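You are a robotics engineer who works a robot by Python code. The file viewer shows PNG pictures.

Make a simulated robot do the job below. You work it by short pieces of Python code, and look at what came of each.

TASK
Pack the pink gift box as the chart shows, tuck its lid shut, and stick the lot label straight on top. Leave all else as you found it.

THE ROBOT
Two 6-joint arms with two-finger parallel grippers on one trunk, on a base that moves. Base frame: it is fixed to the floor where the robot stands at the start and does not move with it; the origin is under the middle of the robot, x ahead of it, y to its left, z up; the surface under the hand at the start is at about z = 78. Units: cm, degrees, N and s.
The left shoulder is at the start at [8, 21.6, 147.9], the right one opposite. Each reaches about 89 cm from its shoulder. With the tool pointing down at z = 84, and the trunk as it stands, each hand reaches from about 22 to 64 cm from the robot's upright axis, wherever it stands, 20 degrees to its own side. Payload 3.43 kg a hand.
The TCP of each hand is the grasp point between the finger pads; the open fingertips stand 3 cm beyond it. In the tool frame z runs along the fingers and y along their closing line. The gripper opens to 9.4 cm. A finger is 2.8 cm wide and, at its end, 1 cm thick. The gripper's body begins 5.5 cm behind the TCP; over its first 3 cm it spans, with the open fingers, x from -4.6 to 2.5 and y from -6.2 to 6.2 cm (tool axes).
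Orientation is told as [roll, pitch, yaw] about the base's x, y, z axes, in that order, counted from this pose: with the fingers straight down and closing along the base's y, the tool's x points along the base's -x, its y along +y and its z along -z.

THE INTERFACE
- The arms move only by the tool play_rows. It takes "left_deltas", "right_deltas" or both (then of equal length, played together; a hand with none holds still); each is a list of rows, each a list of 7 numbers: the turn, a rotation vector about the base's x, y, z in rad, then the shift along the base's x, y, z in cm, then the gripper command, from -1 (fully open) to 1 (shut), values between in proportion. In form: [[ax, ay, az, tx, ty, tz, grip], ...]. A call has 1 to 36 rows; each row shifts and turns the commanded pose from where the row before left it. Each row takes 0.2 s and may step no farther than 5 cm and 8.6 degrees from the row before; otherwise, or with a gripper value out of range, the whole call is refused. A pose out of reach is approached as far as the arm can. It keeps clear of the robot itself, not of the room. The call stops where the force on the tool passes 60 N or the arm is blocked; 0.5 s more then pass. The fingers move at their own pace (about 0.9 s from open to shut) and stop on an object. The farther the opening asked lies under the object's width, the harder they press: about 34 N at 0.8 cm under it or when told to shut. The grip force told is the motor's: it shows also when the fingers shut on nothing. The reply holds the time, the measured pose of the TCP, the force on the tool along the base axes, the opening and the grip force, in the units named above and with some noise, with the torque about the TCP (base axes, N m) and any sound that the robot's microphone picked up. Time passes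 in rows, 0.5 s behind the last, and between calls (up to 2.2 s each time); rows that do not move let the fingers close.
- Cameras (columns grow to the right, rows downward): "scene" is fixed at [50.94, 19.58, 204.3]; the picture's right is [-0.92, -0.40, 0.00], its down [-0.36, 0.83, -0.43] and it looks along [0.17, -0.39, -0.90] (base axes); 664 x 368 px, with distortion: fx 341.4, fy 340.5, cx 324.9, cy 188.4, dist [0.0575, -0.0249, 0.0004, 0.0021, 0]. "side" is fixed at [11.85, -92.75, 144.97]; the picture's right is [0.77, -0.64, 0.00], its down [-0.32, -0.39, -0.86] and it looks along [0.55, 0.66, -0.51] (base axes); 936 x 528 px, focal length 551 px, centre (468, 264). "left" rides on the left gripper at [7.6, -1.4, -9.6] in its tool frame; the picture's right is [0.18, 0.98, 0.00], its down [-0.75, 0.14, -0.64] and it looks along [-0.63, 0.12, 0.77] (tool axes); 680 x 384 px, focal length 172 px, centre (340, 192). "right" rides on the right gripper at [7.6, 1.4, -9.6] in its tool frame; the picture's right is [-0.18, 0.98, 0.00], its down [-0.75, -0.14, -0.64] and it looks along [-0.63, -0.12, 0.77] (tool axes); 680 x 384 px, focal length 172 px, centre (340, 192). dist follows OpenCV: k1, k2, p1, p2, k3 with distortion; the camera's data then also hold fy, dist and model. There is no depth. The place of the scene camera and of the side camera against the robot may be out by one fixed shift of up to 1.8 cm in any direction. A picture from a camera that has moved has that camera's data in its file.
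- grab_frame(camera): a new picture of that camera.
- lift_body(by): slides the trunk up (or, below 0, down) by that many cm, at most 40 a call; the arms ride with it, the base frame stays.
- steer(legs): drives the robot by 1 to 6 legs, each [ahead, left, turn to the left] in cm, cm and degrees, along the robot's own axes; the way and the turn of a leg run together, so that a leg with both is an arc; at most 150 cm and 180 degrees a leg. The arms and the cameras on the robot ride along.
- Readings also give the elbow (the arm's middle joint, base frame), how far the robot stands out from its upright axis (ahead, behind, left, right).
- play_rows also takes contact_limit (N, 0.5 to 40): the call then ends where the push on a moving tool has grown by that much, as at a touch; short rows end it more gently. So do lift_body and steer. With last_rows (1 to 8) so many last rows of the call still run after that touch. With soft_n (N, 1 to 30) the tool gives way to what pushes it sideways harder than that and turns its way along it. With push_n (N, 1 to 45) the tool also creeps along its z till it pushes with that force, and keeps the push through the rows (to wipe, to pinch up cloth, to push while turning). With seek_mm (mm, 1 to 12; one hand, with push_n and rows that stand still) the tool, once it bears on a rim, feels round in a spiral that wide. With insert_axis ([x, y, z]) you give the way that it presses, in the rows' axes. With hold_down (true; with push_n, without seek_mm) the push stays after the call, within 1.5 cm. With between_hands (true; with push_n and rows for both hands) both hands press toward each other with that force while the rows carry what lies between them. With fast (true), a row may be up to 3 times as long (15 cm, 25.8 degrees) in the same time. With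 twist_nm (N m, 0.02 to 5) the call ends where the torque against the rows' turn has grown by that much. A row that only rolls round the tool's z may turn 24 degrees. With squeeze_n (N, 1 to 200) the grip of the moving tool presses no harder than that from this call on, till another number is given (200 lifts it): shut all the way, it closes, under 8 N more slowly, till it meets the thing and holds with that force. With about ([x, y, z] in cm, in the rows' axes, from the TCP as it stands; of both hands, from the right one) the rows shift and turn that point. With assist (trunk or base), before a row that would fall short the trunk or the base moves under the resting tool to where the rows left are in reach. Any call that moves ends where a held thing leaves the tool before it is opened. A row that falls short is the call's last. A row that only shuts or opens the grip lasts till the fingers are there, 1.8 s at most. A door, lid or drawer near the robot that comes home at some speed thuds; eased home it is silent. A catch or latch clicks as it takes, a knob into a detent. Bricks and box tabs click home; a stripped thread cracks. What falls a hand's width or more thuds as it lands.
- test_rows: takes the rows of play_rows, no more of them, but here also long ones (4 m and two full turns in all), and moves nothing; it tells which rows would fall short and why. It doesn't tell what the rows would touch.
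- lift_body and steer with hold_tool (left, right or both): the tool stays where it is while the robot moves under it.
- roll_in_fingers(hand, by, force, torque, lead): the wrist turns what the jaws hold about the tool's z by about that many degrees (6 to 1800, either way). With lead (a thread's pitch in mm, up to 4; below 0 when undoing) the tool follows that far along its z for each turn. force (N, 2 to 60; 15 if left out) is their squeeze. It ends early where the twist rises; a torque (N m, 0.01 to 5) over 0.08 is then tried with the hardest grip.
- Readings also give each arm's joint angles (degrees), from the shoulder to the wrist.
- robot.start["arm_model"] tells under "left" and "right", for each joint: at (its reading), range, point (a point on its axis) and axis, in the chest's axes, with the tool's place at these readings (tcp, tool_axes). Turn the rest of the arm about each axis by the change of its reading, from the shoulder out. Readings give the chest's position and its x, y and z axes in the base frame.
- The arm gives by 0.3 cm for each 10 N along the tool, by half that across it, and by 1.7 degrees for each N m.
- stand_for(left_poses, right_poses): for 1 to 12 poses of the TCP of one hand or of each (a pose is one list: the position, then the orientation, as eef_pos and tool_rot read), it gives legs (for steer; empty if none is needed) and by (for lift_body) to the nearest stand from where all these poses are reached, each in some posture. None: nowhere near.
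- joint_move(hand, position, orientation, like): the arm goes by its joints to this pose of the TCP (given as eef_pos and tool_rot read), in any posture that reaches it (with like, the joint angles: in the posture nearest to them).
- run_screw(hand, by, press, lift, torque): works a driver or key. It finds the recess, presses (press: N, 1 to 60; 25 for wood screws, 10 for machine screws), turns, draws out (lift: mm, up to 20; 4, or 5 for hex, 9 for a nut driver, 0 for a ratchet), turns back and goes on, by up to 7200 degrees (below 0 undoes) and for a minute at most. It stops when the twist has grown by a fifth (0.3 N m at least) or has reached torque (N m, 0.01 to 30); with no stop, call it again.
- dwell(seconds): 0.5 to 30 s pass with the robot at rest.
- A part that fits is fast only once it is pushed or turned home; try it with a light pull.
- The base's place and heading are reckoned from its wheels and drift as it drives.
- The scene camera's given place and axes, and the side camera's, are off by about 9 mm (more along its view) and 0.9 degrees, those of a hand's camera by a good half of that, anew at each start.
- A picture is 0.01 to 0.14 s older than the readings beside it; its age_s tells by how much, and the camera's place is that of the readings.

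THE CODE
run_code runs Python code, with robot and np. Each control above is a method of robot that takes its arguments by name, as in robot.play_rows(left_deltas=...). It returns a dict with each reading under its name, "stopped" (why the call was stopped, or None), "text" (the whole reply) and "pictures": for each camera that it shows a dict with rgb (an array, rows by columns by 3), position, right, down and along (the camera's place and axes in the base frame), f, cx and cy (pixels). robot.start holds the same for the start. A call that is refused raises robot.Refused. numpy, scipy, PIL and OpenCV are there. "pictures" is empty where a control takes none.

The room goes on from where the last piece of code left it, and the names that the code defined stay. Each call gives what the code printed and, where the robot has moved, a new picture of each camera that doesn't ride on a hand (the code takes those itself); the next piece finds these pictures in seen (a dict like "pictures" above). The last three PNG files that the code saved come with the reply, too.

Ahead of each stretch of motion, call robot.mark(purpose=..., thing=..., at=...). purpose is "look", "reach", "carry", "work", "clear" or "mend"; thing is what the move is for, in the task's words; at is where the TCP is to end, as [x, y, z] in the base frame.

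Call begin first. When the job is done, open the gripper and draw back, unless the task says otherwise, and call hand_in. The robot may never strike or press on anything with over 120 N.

Request:
begin()

```text
The code runs in /workdir/runs/start0.
t: 0.0
left_eef_pos: [49.86, 51.33, 102.1]
left_tool_rot: [0.0, 0.1, 0.0]
left_wrist_force: [0.7, 0.7, -0.6]
left_ft_torque: [-0.01, -0.01, -0.02]
left_width: 9.4
left_grip_force: 0.1
left_joint angles: [35.3, 27.2, 0.0, 78.9, 0.0, -106.1, -35.3]
left_elbow: [24.24, 33.22, 117.31]
right_eef_pos: [51.44, -33.39, 104.02]
right_tool_rot: [0.0, 0.0, 0.1]
right_wrist_force: [0.6, 0.3, -0.7]
right_ft_torque: [0.02, -0.04, -0.01]
right_width: 9.39
right_grip_force: 0.1
right_joint angles: [15.3, 17.8, 0.0, 97.1, 0.0, -114.9, -15.3]
right_elbow: [22.3, -25.11, 114.5]
trunk travel left (down, up): [-81.0, 3.0]
robot x, y, heading: [0.06, 0.02, -0.0]
stands out: [56.2, 33.2, 57.4, 39.6]
chest position: [-0.0, 0.11, 147.8]
chest axes: [[1.0, 0.0, -0.0002], [0.0, 1.0, 0.0], [0.0002, 0.0, 1.0]]
at 0 s; pictures: scene, side
```

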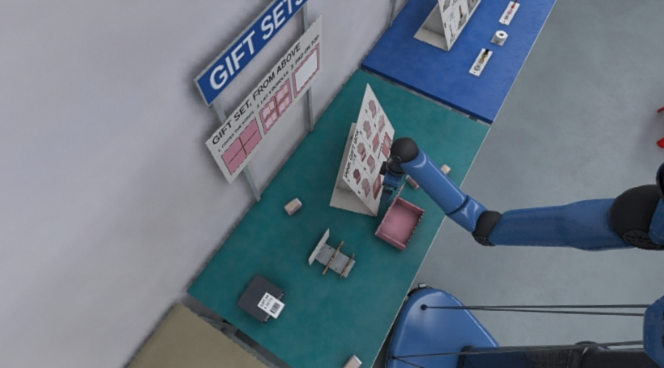

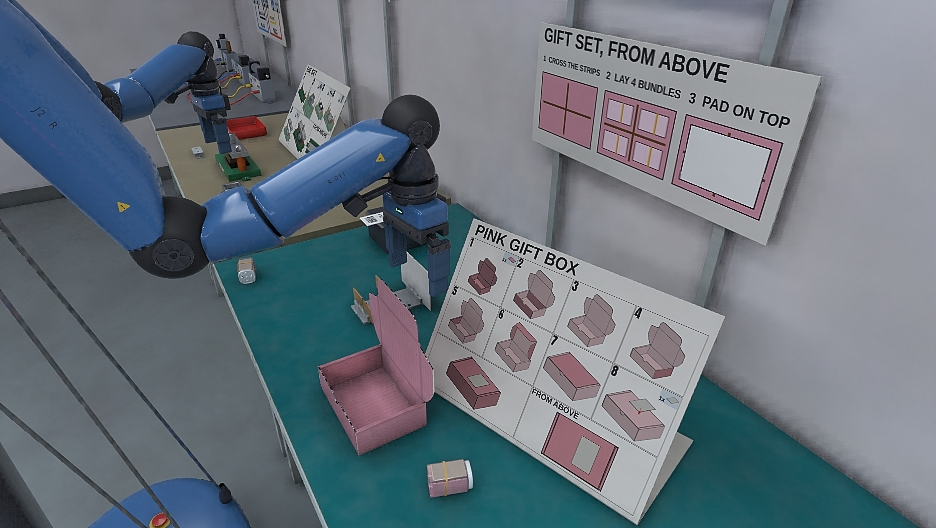

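```python
from PIL import Image
import cv2, json
print(robot.start.keys())
print(robot.start['text'] if 'text' in robot.start else '')
print(robot.start['arm_model'])
P={}
for c in ['scene','side','left','right']:
    r=robot.grab_frame(camera=c)
    p=r['pictures'][c]
    P[c]=p
    print(c,{k:(v if k!='rgb' else v.shape) for k,v in p.items()})
def save(img,name,s=1,box=None):
    if box is not None: img=img[box[1]:box[3],box[0]:box[2]]
    if s!=1: img=cv2.resize(img,None,fx=s,fy=s,interpolation=cv2.INTER_CUBIC)
    Image.fromarray(img).save(name)
save(P['left']['rgb'],'l.png',2)
save(P['right']['rgb'],'r.png',2)
save(P['side']['rgb'],'s.png',3,(420,200,740,528))
```

```text
dict_keys(['stopped', 'text', 't', 'left_eef_pos', 'left_tool_rot', 'left_wrist_force', 'left_ft_torque', 'left_width', 'left_grip_force', 'left_joint angles', 'left_elbow', 'right_eef_pos', 'right_tool_rot', 'right_wrist_force', 'right_ft_torque', 'right_width', 'right_grip_force', 'right_joint angles', 'right_elbow', 'trunk travel left (down, up)', 'robot x, y, heading', 'stands out', 'chest position', 'chest axes', 'pictures', 'arm_model'])
t: 0.0
left_eef_pos: [49.86, 51.33, 102.1]
left_tool_rot: [0.0, 0.1, 0.0]
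left_wrist_force: [0.7, 0.7, -0.6]
left_ft_torque: [-0.01, -0.01, -0.02]
left_width: 9.4
left_grip_force: 0.1
left_joint angles: [35.3, 27.2, 0.0, 78.9, 0.0, -106.1, -35.3]
left_elbow: [24.24, 33.22, 117.31]
right_eef_pos: [51.44, -33.39, 104.02]
right_tool_rot: [0.0, 0.0, 0.1]
right_wrist_force: [0.6, 0.3, -0.7]
right_ft_torque: [0.02, -0.04, -0.01]
right_width: 9.39
right_grip_force: 0.1
right_joint angles: [15.3, 17.8, 0.0, 97.1, 0.0, -114.9, -15.3]
right_elbow: [22.3, -25.11, 114.5]
trunk travel left (down, up): [-81.0, 3.0]
robot x, y, heading: [0.06, 0.02, -0.0]
stands out: [56.2, 33.2, 57.4, 39.6]
chest position: [-0.0, 0.11, 147.8]
chest axes: [[1.0, 0.0, -0.0002], [0.0, 1.0, 0.0], [0.0002, 0.0, 1.0]]
{'left': {'at': [35.26, 27.19, 0.0, 78.93, 0.0, -106.12, -35.26], 'range': [[-107.0, 107.0], [-66.0, 124.0], [0.0, 0.0], [2.0, 147.0], [-164.0, 164.0], [-115.0, 115.0], [-172.0, 172.0]], 'point': [[7.96, 21.56, 10.21], [7.96, 21.56, 0.02], [12.02, 24.43, -9.65], [24.18, 33.02, -30.52], [32.99, 39.25, -31.25], [49.93, 51.23, -25.25], [49.93, 51.23, -32.25]], 'axis': [[-0.0002, 0.0, 1.0], [0.5773, -0.8165, 0.0001], [0.0, 0.0, 0.0], [0.5773, -0.8165, 0.0001], [-0.7844, -0.5546, -0.2778], [0.5773, -0.8165, 0.0001], [-0.0002, -0.0001, 1.0]], 'slides': [False, False, False, False, False, False, False], 'tcp': [49.93, 51.23, -45.75], 'tool_axes': [[-1.0, -0.0001, -0.0002], [-0.0001, 1.0, 0.0001], [0.0002, 0.0001, -1.0]]}, 'right': {'at': [15.33, 17.81, 0.0, 97.09, 0.0, -114.9, -15.33], 'range': [[-107.0, 107.0], [-66.0, 124.0], [0.0, 0.0], [2.0, 147.0], [-164.0, 164.0], [-115.0, 115.0], [-172.0, 172.0]], 'point': [[7.96, -21.57, 10.21], [7.96, -21.57, 0.02], [11.17, -22.45, -10.33], [22.06, -25.43, -33.35], [32.46, -28.28, -32.43], [51.34, -33.46, -23.33], [51.34, -33.46,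 -30.33]], 'axis': [[0.0002, 0.0, -1.0], [-0.2644, -0.9644, -0.0001], [0.0, 0.0, 0.0], [-0.2644, -0.9644, -0.0001], [0.8747, -0.2398, 0.4212], [-0.2644, -0.9644, -0.0001], [0.0002, 0.0, -1.0]], 'slides': [False, False, False, False, False, False, False], 'tcp': [51.35, -33.46, -43.83], 'tool_axes': [[-1.0, 0.0, -0.0002], [0.0, 1.0, 0.0], [0.0002, 0.0, -1.0]]}}
scene {'position': array([ 50.94,  19.58, 204.3 ]), 'right': array([-0.916 , -0.4012,  0.    ]), 'down': array([-0.3629,  0.8285, -0.4265]), 'along': array([ 0.1711, -0.3906, -0.9045]), 'f': 341.4, 'cx': 324.9, 'cy': 188.4, 'fy': 340.5, 'dist': array([ 0.0575, -0.0249,  0.0004,  0.0021,  0.    ]), 'model': 'radial', 'age_s': 0.021, 'rgb': (368, 664, 3)}
side {'position': array([ 11.85, -92.75, 144.97]), 'right': array([ 0.7689, -0.6393,  0.    ]), 'down': array([-0.3247, -0.3905, -0.8614]), 'along': array([ 0.5507,  0.6624, -0.5079]), 'f': 551.4, 'cx': 468.0, 'cy': 264.0, 'age_s': 0.052, 'rgb': (528, 936, 3)}
left {'position': array([ 42.43,  49.79, 111.74]), 'right': array([-1.860e-01,  9.826e-01,  3.000e-04]), 'down': array([0.7539, 0.1425, 0.6414]), 'along': array([ 0.6302,  0.1195, -0.7672]), 'f': 171.7, 'cx': 340.0, 'cy': 192.0, 'age_s': 0.042, 'rgb': (384, 680, 3)}
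right {'position': array([ 43.81, -32.06, 113.54]), 'right': array([ 1.841e-01,  9.829e-01, -6.000e-04]), 'down': array([ 0.7542, -0.1408,  0.6414]), 'along': array([ 0.6304, -0.1186, -0.7672]), 'f': 171.7, 'cx': 340.0, 'cy': 192.0, 'age_s': 0.027, 'rgb': (384, 680, 3)}
at 0 s; pictures: l.png, r.png, s.png
```

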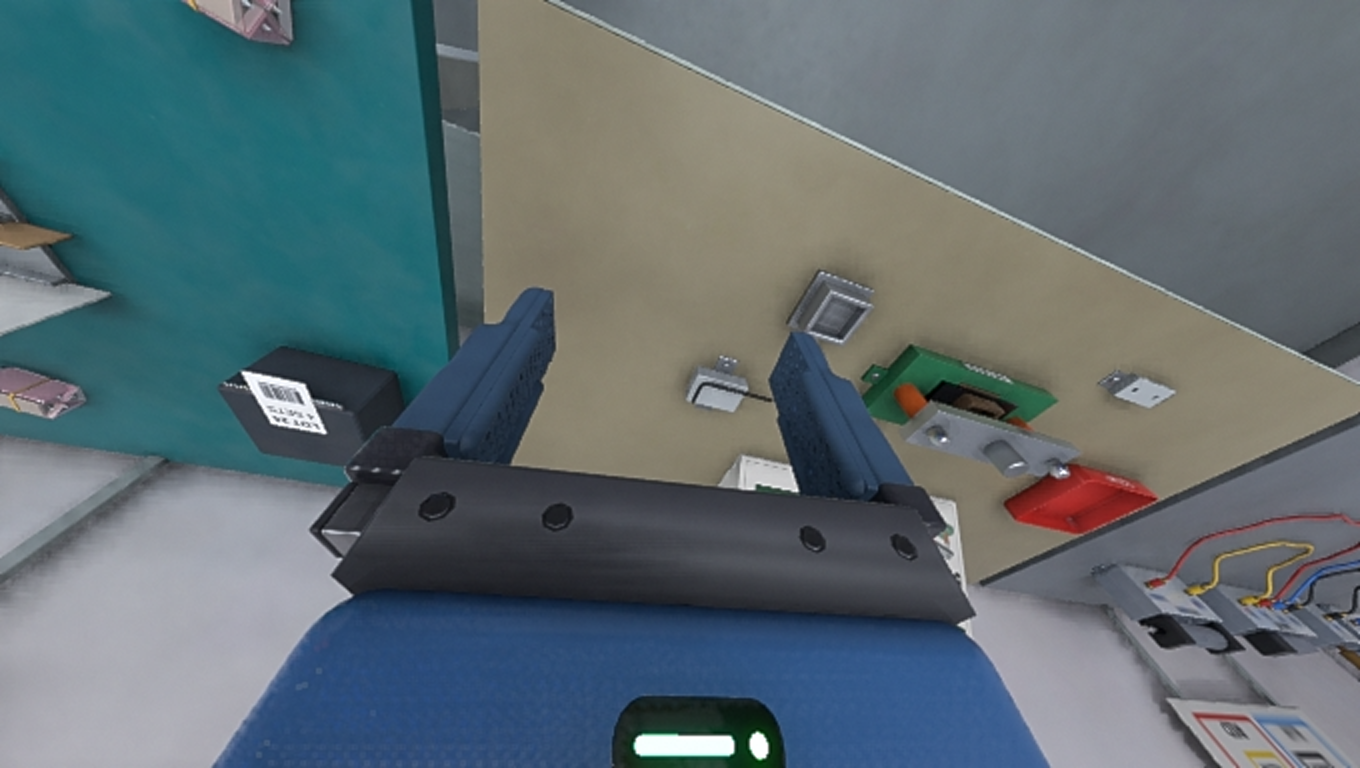

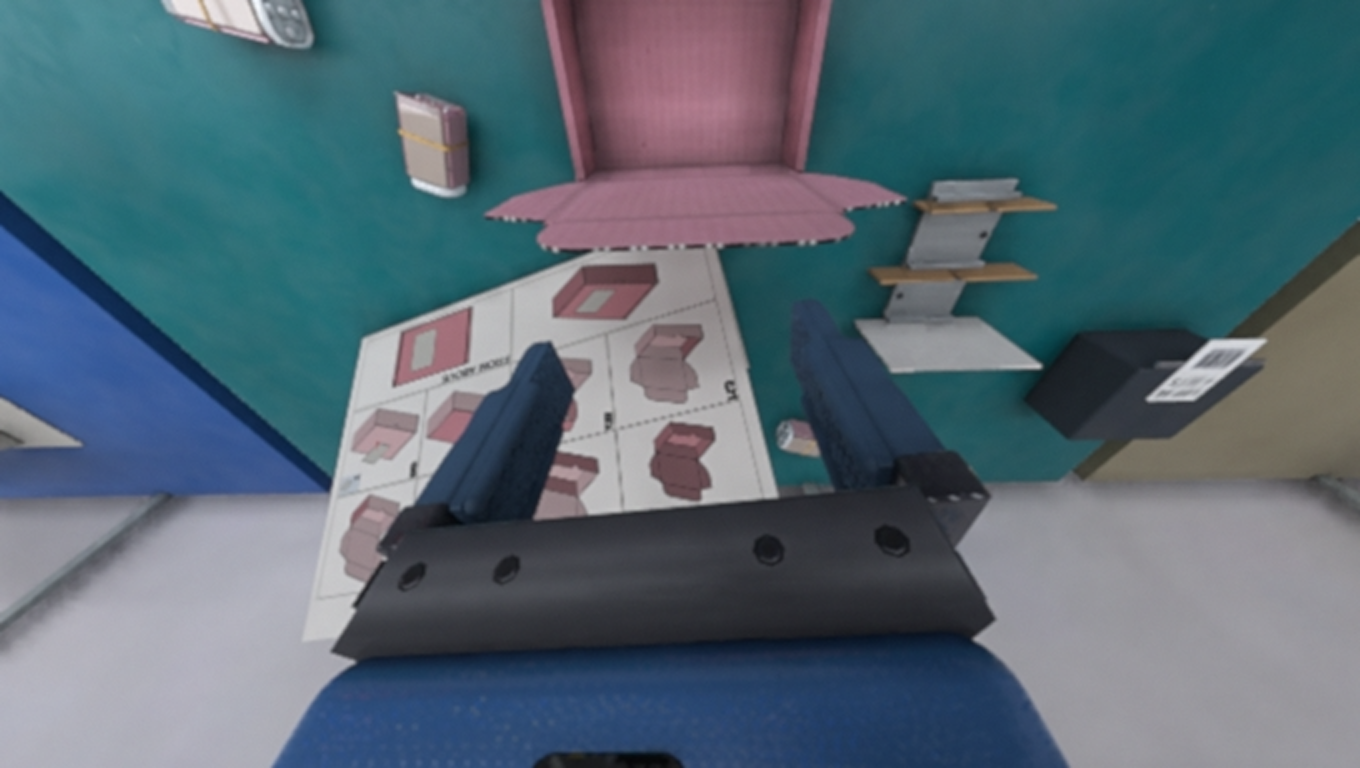

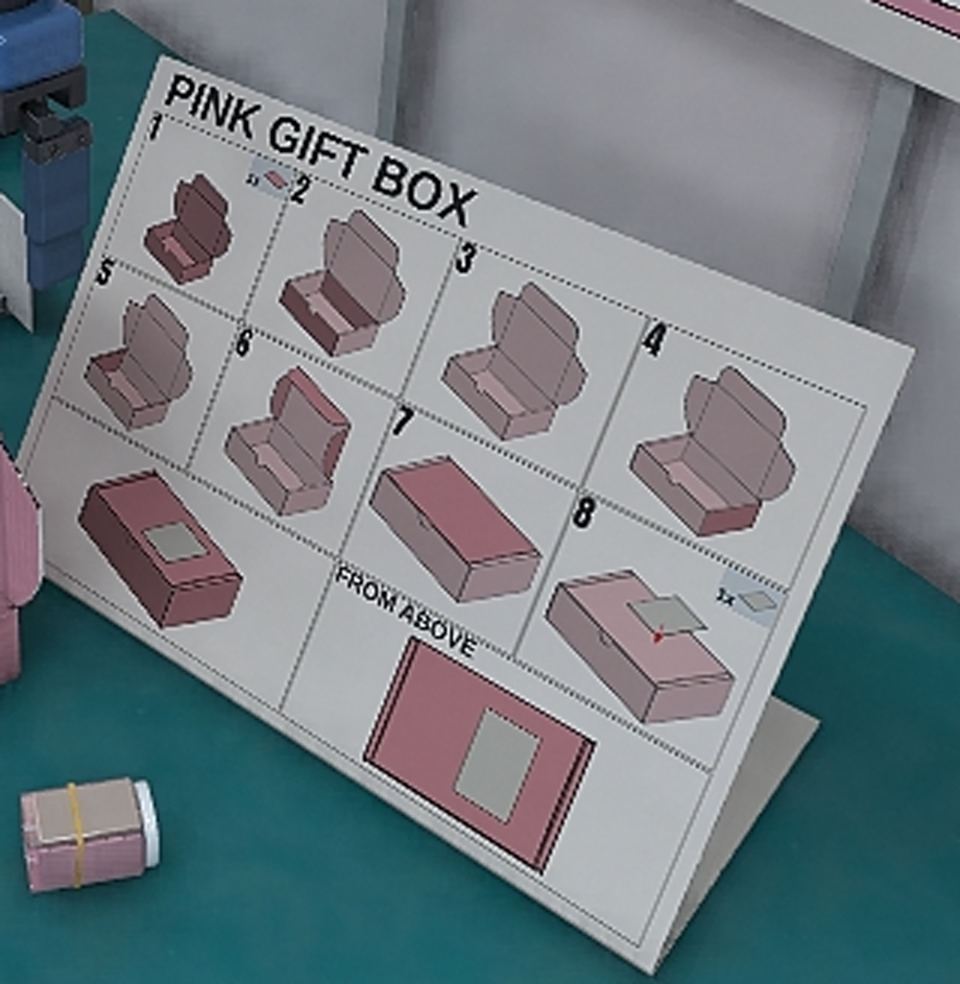

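```python
def avg(c,n=6):
    ps=[robot.grab_frame(camera=c)['pictures'][c] for _ in range(n)]
    p=dict(ps[0]); p['rgb']=np.mean([q['rgb'].astype(float) for q in ps],0).round().astype(np.uint8)
    for k in ['position','right','down','along']:
        p[k]=np.mean([q[k] for q in ps],0)
    return p
P0={c:avg(c) for c in ['scene','side','left','right']}
save(P0['side']['rgb'],'a.png',4,(520,10,840,260))
save(P0['side']['rgb'],'b.png',4,(220,190,520,520))
save(P0['scene']['rgb'],'c.png',4,(200,120,480,368))
```

```text
at 0 s; pictures: a.png, b.png, c.png
```

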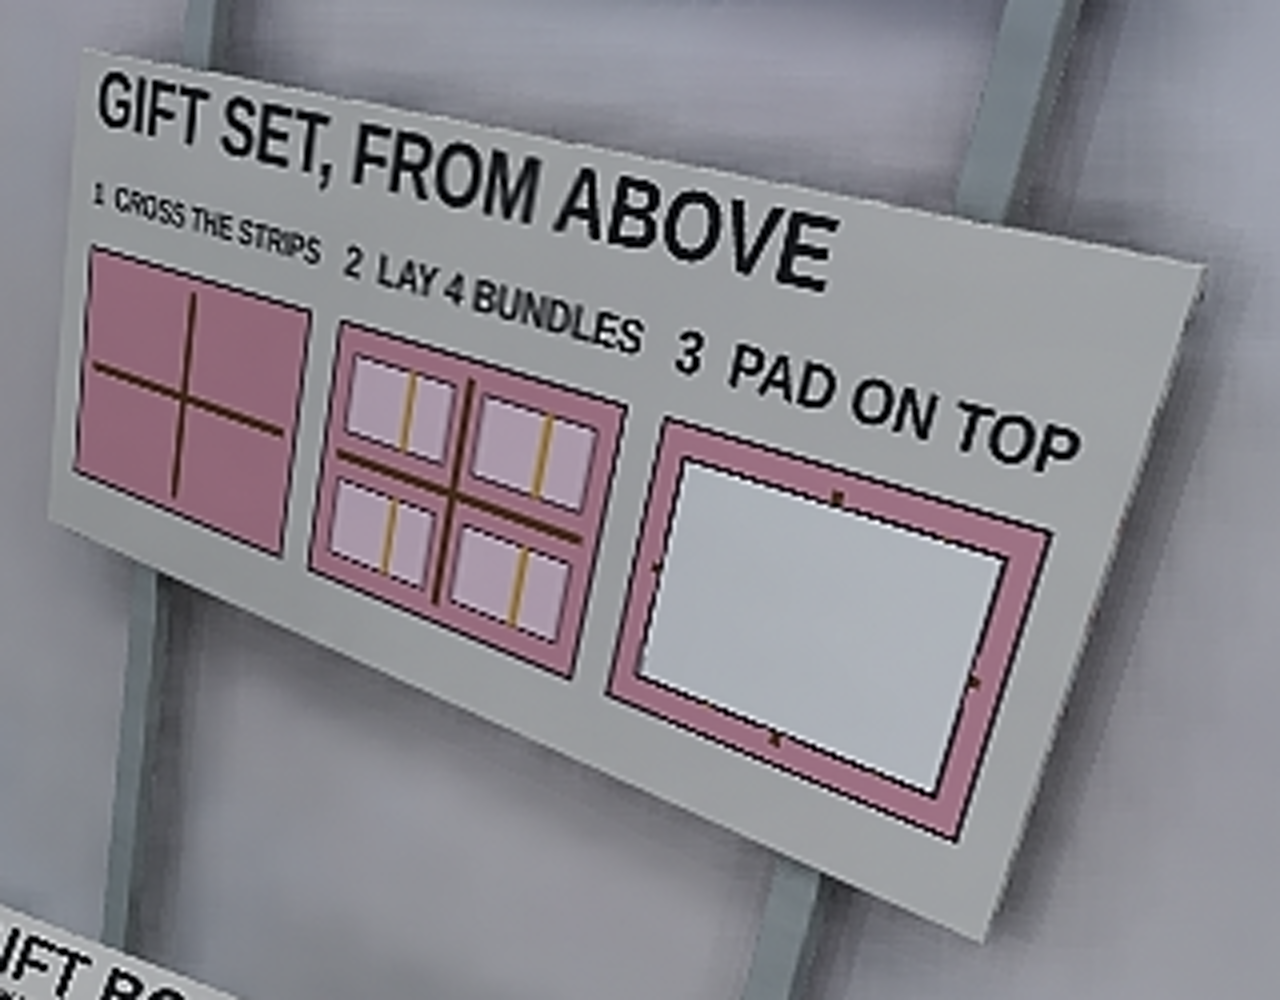

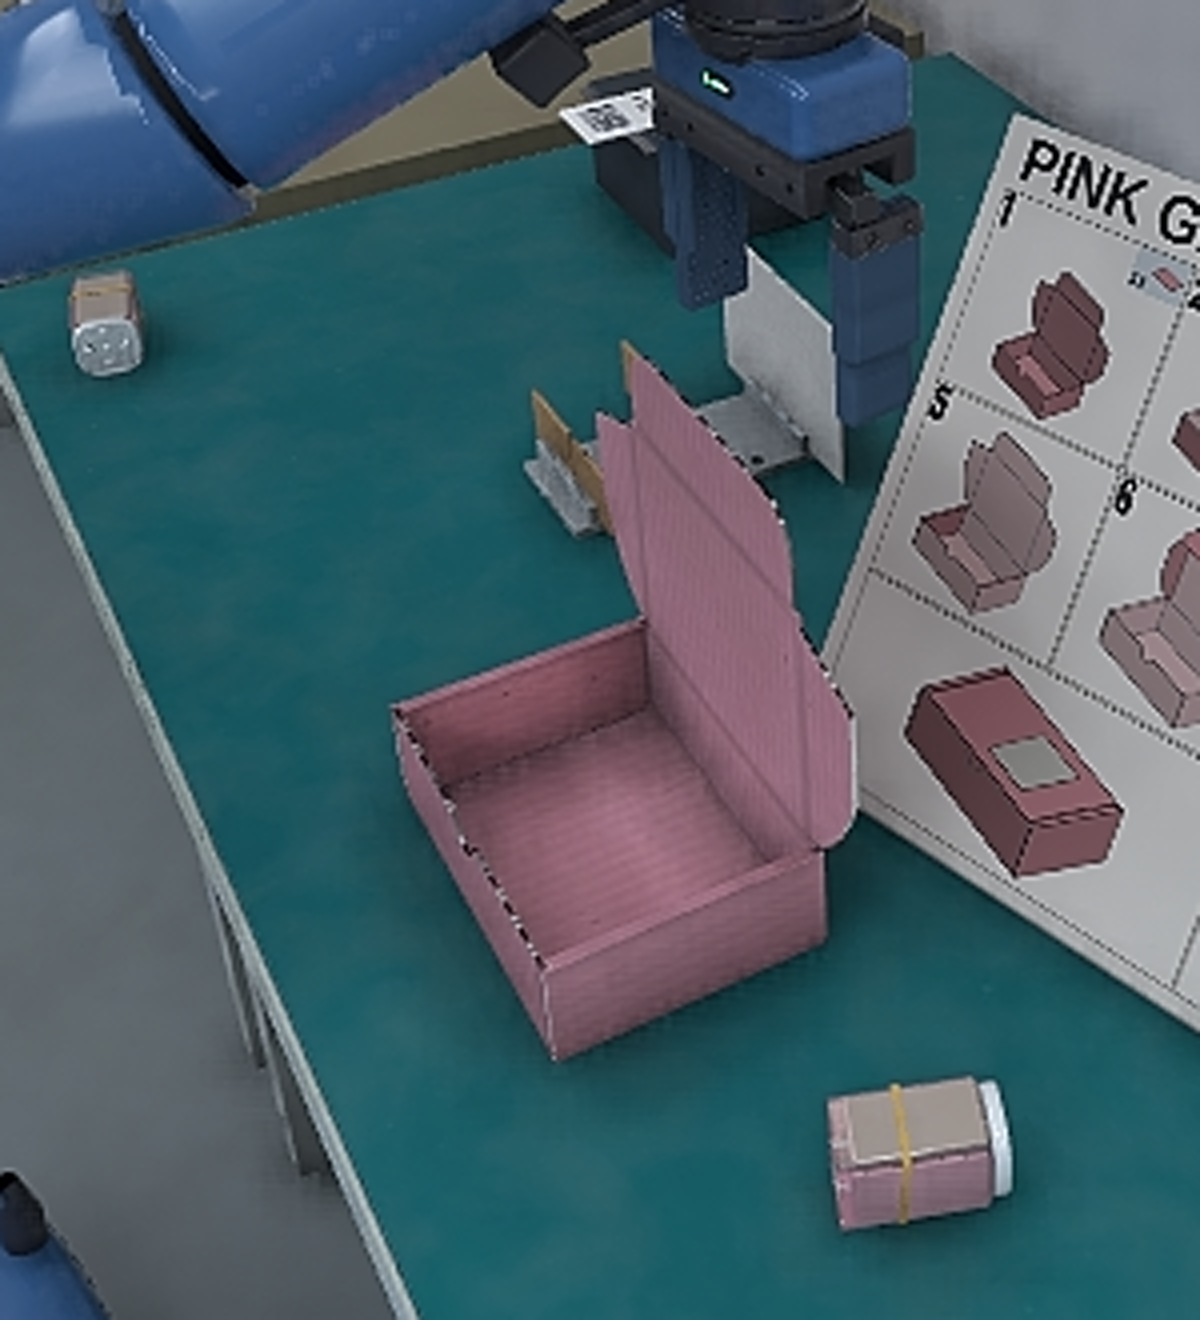

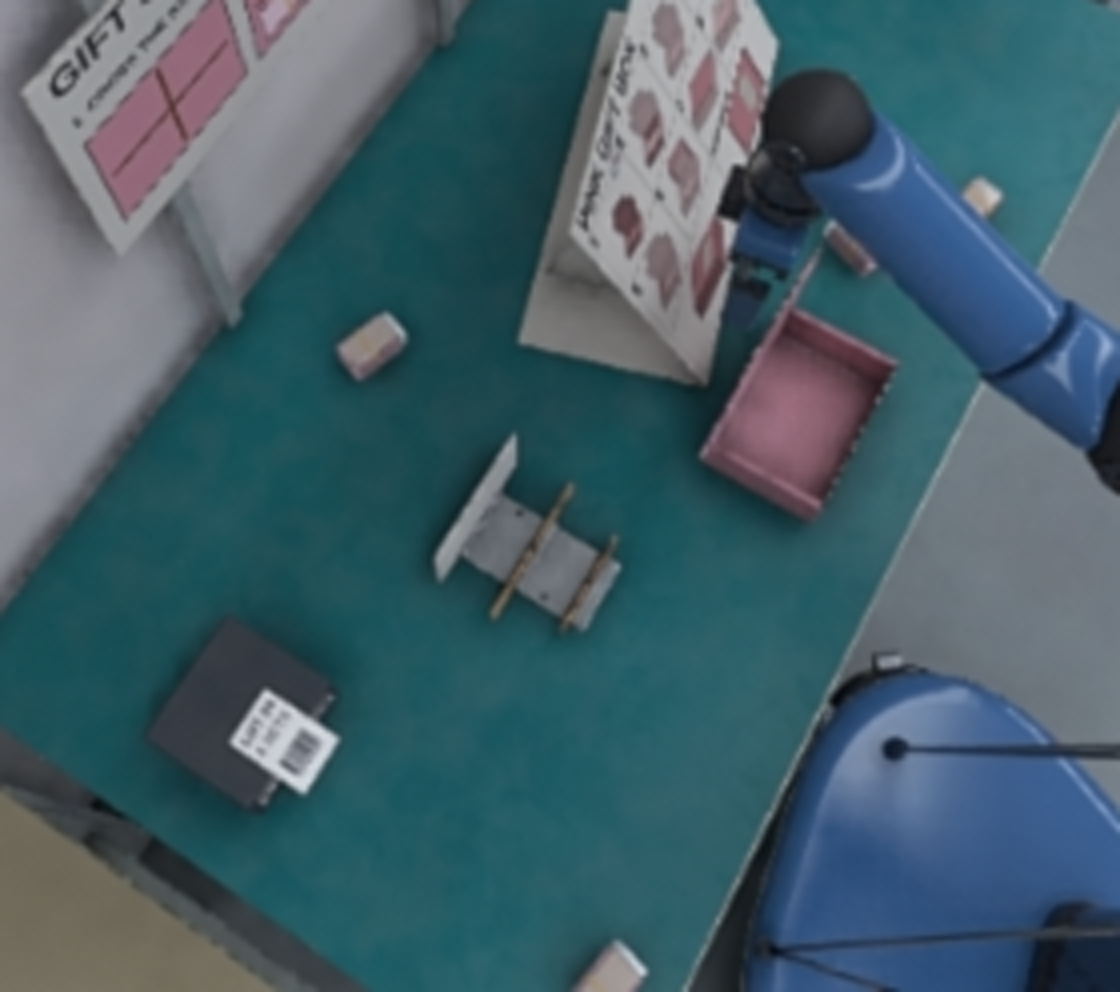

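```python
from scipy.spatial.transform import Rotation as Rot
from scipy.optimize import least_squares
np.set_printoptions(precision=2,suppress=True,linewidth=150)
def proj(p,X):
    X=np.asarray(X,float); d=X-p['position']
    z=d@p['along']; x=d@p['right']/z; y=d@p['down']/z
    if 'dist' in p:
        k1,k2,p1,p2,k3=p['dist']; r2=x*x+y*y; g=1+k1*r2+k2*r2*r2+k3*r2**3
        x,y=x*g+2*p1*x*y+p2*(r2+2*x*x), y*g+p1*(r2+2*y*y)+2*p2*x*y
    return np.stack([p['cx']+p['f']*x,p['cy']+p.get('fy',p['f'])*y],-1)
def ray(p,uv):
    x=(uv[0]-p['cx'])/p['f']; y=(uv[1]-p['cy'])/p.get('fy',p['f'])
    if 'dist' in p:
        k1,k2,p1,p2,k3=p['dist']; x0,y0=x,y
        for _ in range(20):
            r2=x*x+y*y; g=1+k1*r2+k2*r2*r2+k3*r2**3
            x,y=(x0-2*p1*x*y-p2*(r2+2*x*x))/g,(y0-p1*(r2+2*y*y)-2*p2*x*y)/g
    d=p['along']+x*p['right']+y*p['down']; return d/np.linalg.norm(d)
def onz(p,uv,z):
    d=ray(p,uv); return p['position']+d*(z-p['position'][2])/d[2]
def tri(obs):
    A=np.zeros((3,3));b=np.zeros(3)
    for p,uv in obs:
        d=ray(p,uv);M=np.eye(3)-np.outer(d,d);A+=M;b+=M@p['position']
    X=np.linalg.solve(A,b)
    return X,[np.round(proj(p,X)-np.array(uv),1) for p,uv in obs]
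def ortho(p,z,xr,yr,s=12,grid=5):
    # picture: up = +x, left = +y
    xs=np.arange(xr[1],xr[0],-1/s); ys=np.arange(yr[1],yr[0],-1/s)
    Y,X=np.meshgrid(ys,xs); W=np.stack([X,Y,np.full_like(X,z)],-1)
    uv=proj(p,W).astype(np.float32)
    im=cv2.remap(p['rgb'],uv[...,0],uv[...,1],cv2.INTER_CUBIC)
    if grid:
        ov=im.copy()
        for x in range(int(np.ceil(xr[0]/grid))*grid,int(xr[1])+1,grid):
            r=int(round((xr[1]-x)*s)); cv2.line(ov,(0,r),(im.shape[1],r),(255,255,0),1); cv2.putText(im,str(x),(2,r-2),0,0.45,(255,255,0),1);cv2.putText(ov,str(x),(2,r-2),0,0.45,(255,255,0),1)
        for y in range(int(np.ceil(yr[0]/grid))*grid,int(yr[1])+1,grid):
            c=int(round((yr[1]-y)*s)); cv2.line(ov,(c,0),(c,im.shape[0]),(255,255,0),1); cv2.putText(im,str(y),(c+2,12),0,0.45,(255,255,0),1);cv2.putText(ov,str(y),(c+2,12),0,0.45,(255,255,0),1)
        im=cv2.addWeighted(im,0.75,ov,0.25,0)
    return im
def zoom(p,box,s,name=None,pts=None,lines=None,gamma=1.0,step=10):
    im=p['rgb'][box[1]:box[3],box[0]:box[2]]
    im=cv2.resize(im,None,fx=s,fy=s,interpolation=cv2.INTER_CUBIC)
    if gamma!=1: im=(255*(im/255.)**gamma).astype(np.uint8)
    im=np.ascontiguousarray(im)
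    def T(uv): return (int(round((uv[0]-box[0]+0.5)*s-0.5)),int(round((uv[1]-box[1]+0.5)*s-0.5)))
    for u in range(int(np.ceil(box[0]/step))*step,box[2],step):
        c=T((u,0))[0]; cv2.line(im,(c,0),(c,6),(255,255,0),1); cv2.putText(im,str(u),(c-12,18),0,0.38,(255,255,0),1)
    for v in range(int(np.ceil(box[1]/step))*step,box[3],step):
        r=T((0,v))[1]; cv2.line(im,(0,r),(6,r),(255,255,0),1); cv2.putText(im,str(v),(8,r+4),0,0.38,(255,255,0),1)
    if pts is not None:
        for X in pts: cv2.circle(im,T(proj(p,X)),3,(255,0,0),1)
    if lines is not None:
        for a,b in lines: cv2.line(im,T(proj(p,a)),T(proj(p,b)),(0,255,0),1,cv2.LINE_AA)
    if name: Image.fromarray(im).save(name)
    return im
save(ortho(P0['scene'],78,(15,105),(-85,40),10),'a.png')
save(ortho(P0['side'],78,(15,105),(-85,40),10),'b.png')
save(ortho(P0['right'],78,(15,105),(-85,40),10),'c.png')
```

```text
at 0 s; pictures: a.png, b.png, c.png
```

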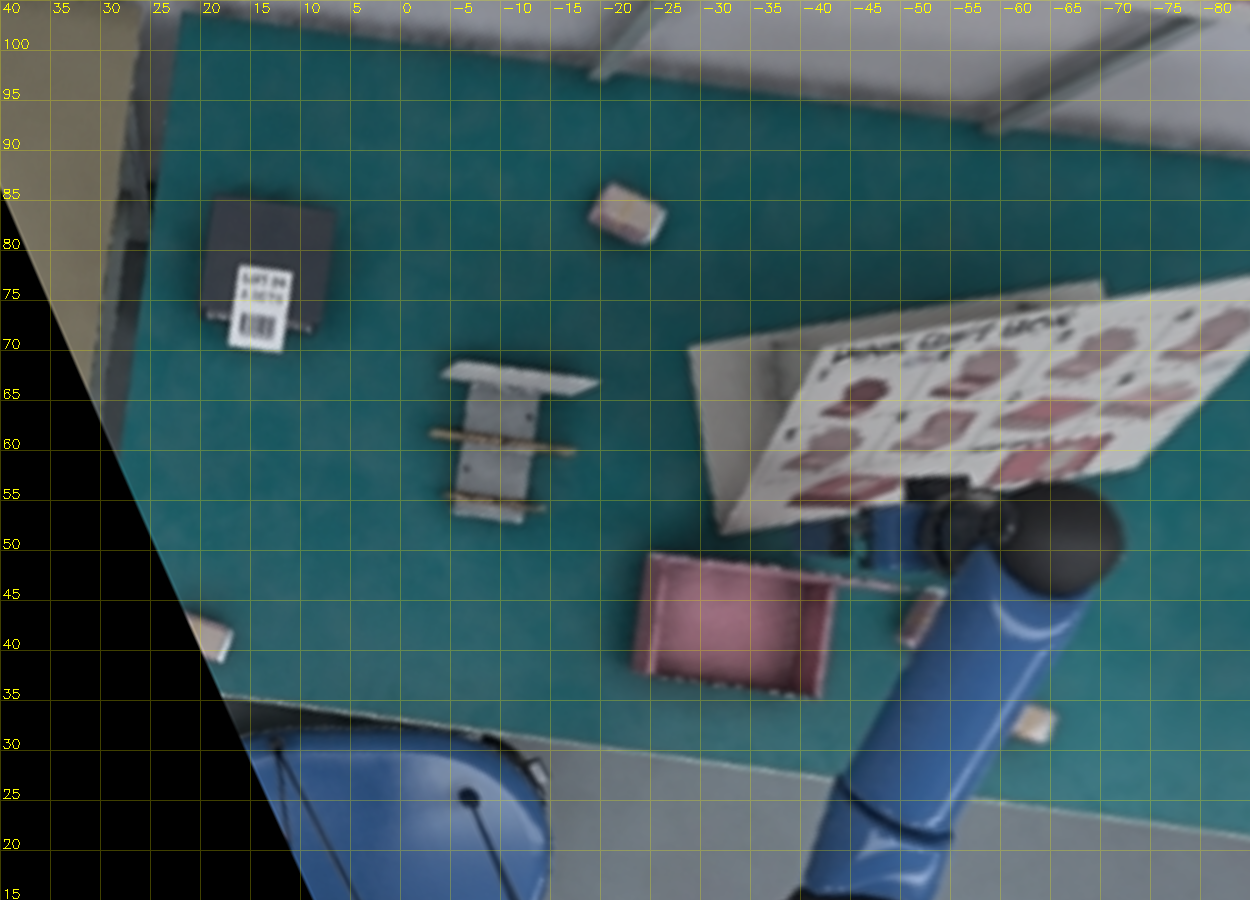

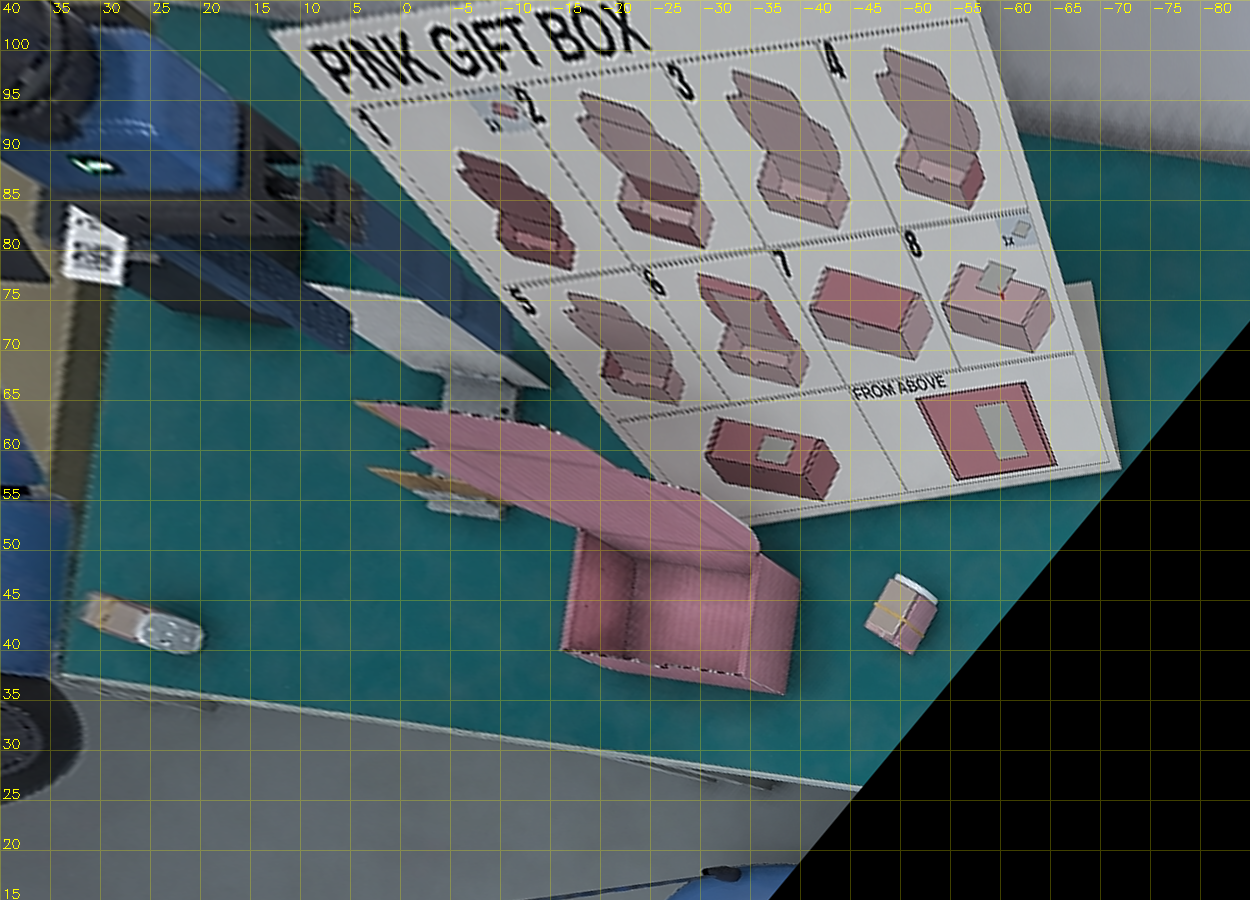

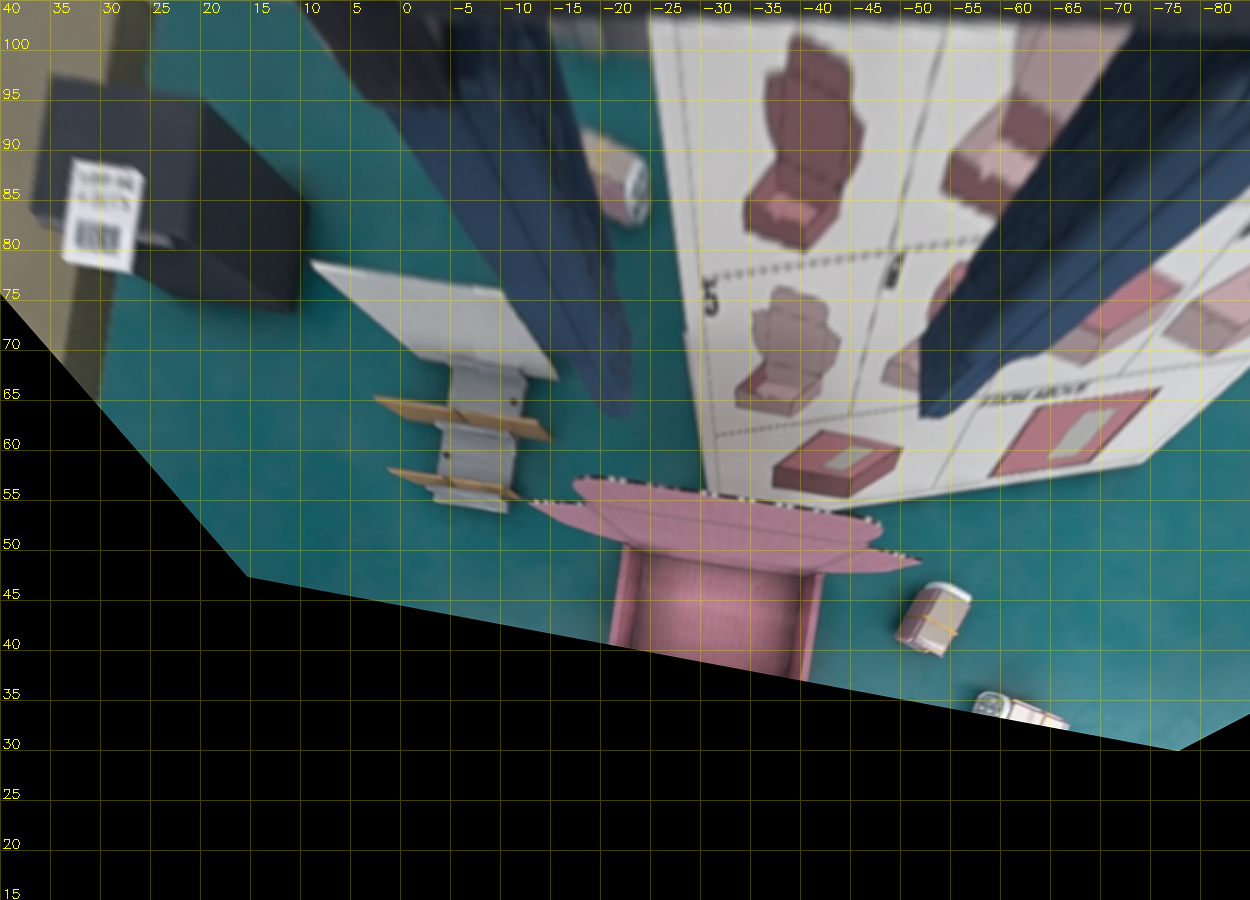

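```python
zoom(P0['right'],(410,70,550,200),9,'a.png')
zoom(P0['right'],(230,0,470,135),6,'b.png')
zoom(P0['side'],(305,240,455,465),6,'c.png')
```

```text
at 0 s; pictures: a.png, b.png, c.png
```

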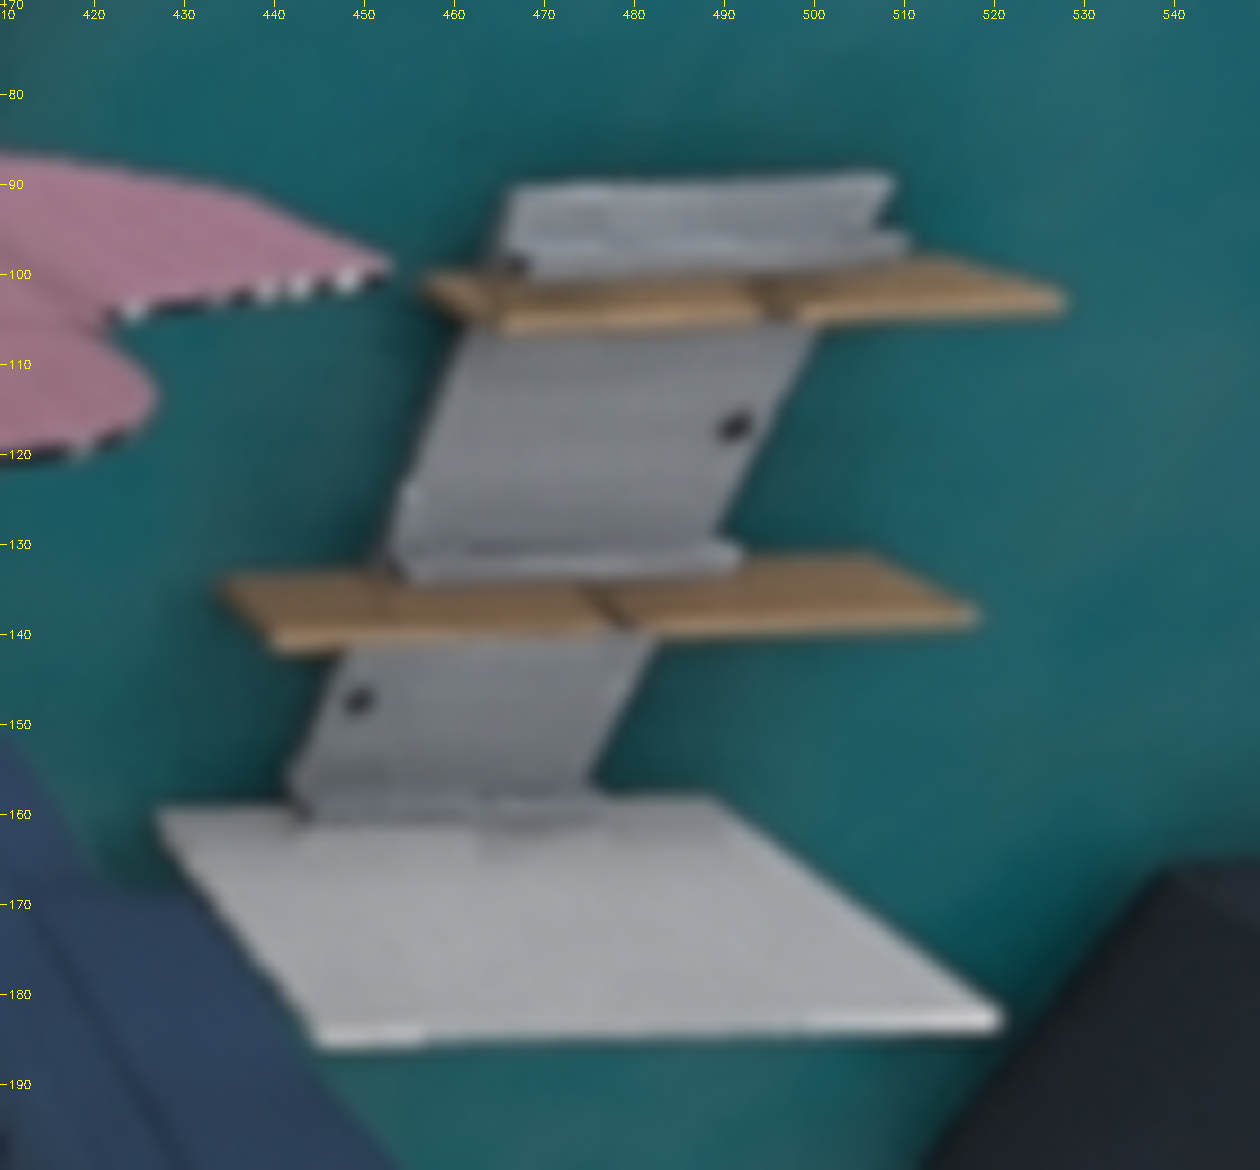

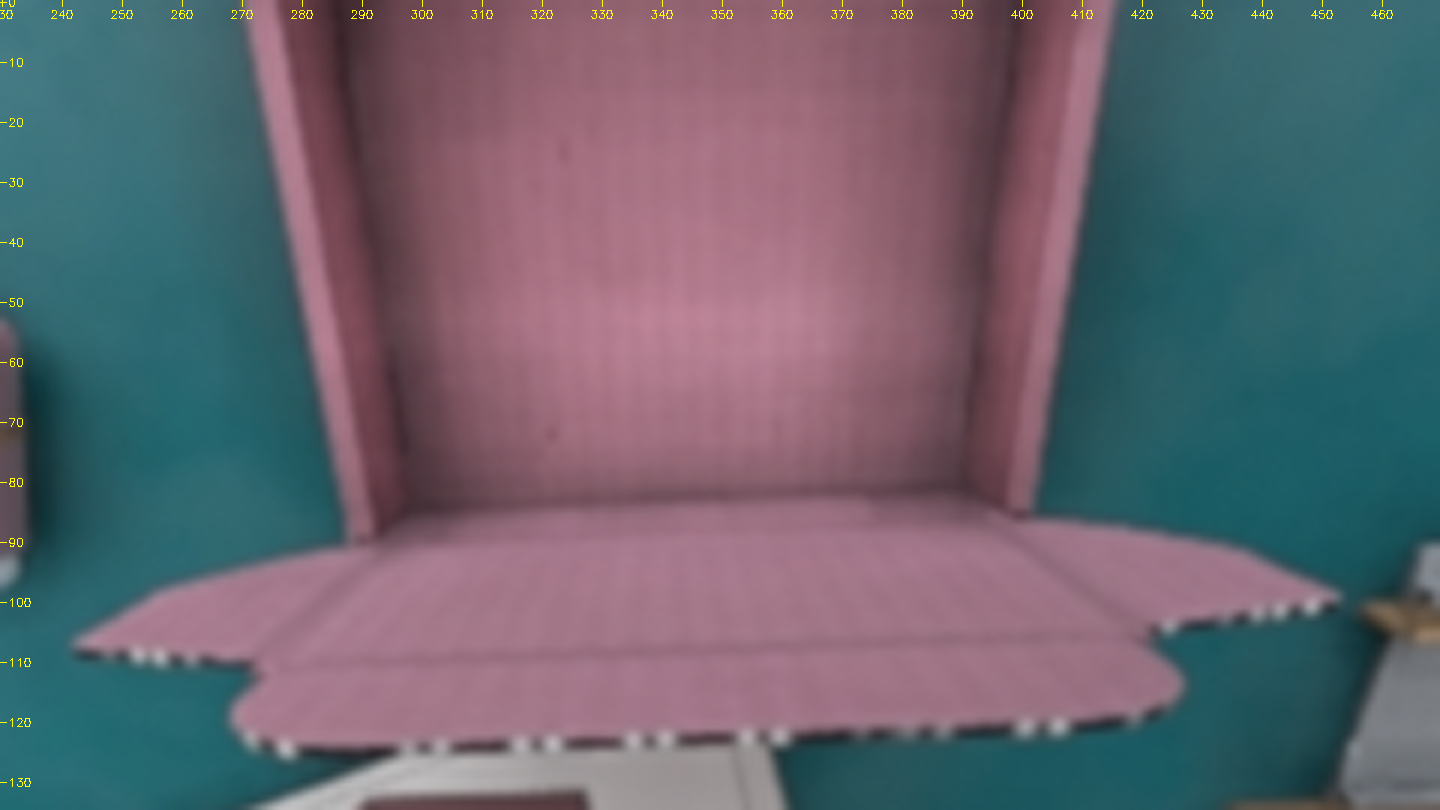

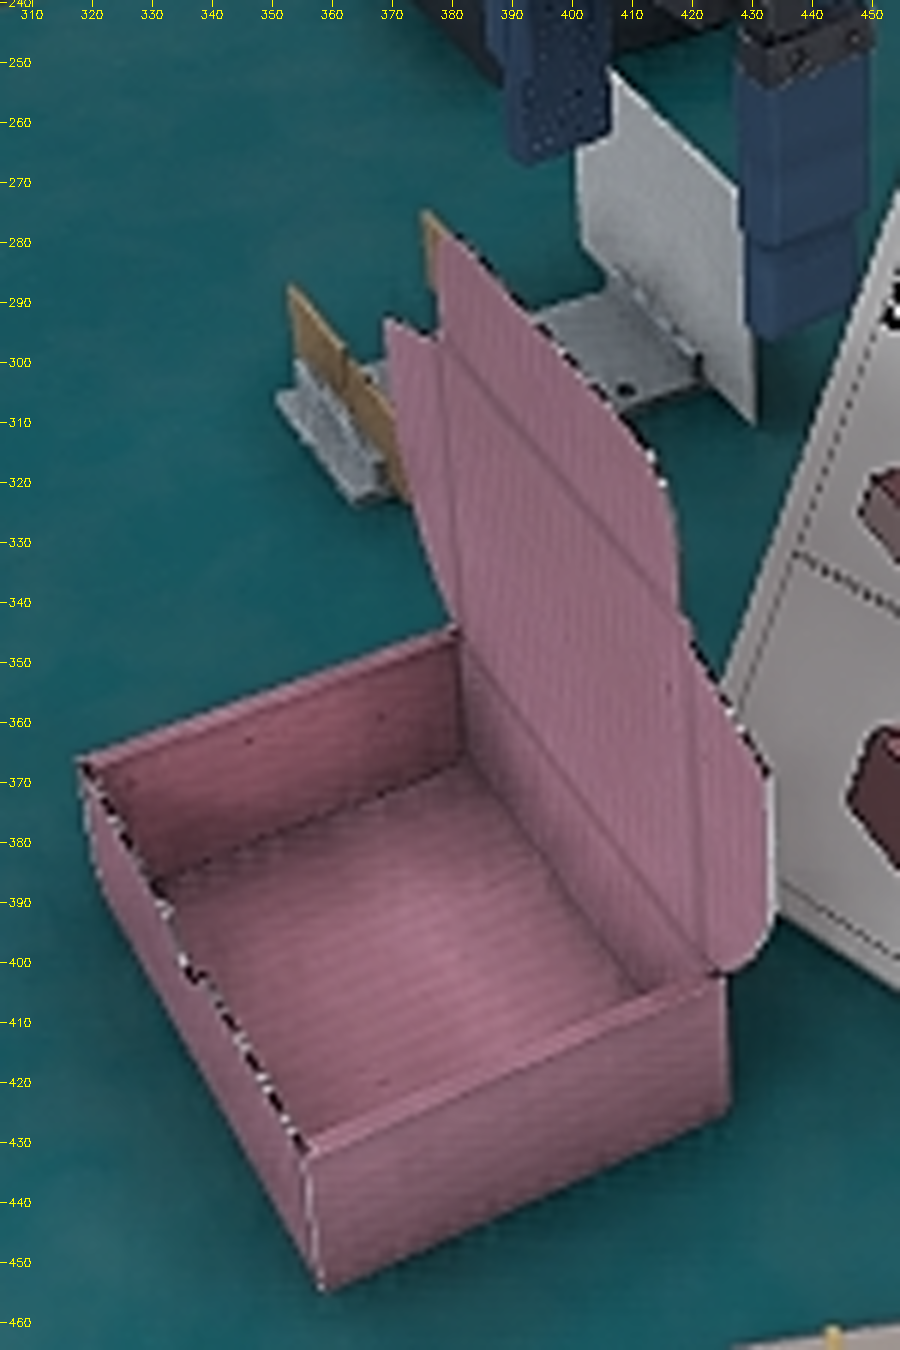

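```python
P0={c:avg(c,16) for c in ['scene','side','left','right']}
zoom(P0['side'],(342,268,402,330),18,'a.png',gamma=0.8,step=5)
zoom(P0['scene'],(300,220,364,284),17,'b.png',gamma=0.8,step=5)
zoom(P0['left'],(0,80,220,240),6,'c.png',gamma=0.7)
```

```text
at 0 s; pictures: a.png, b.png, c.png
```

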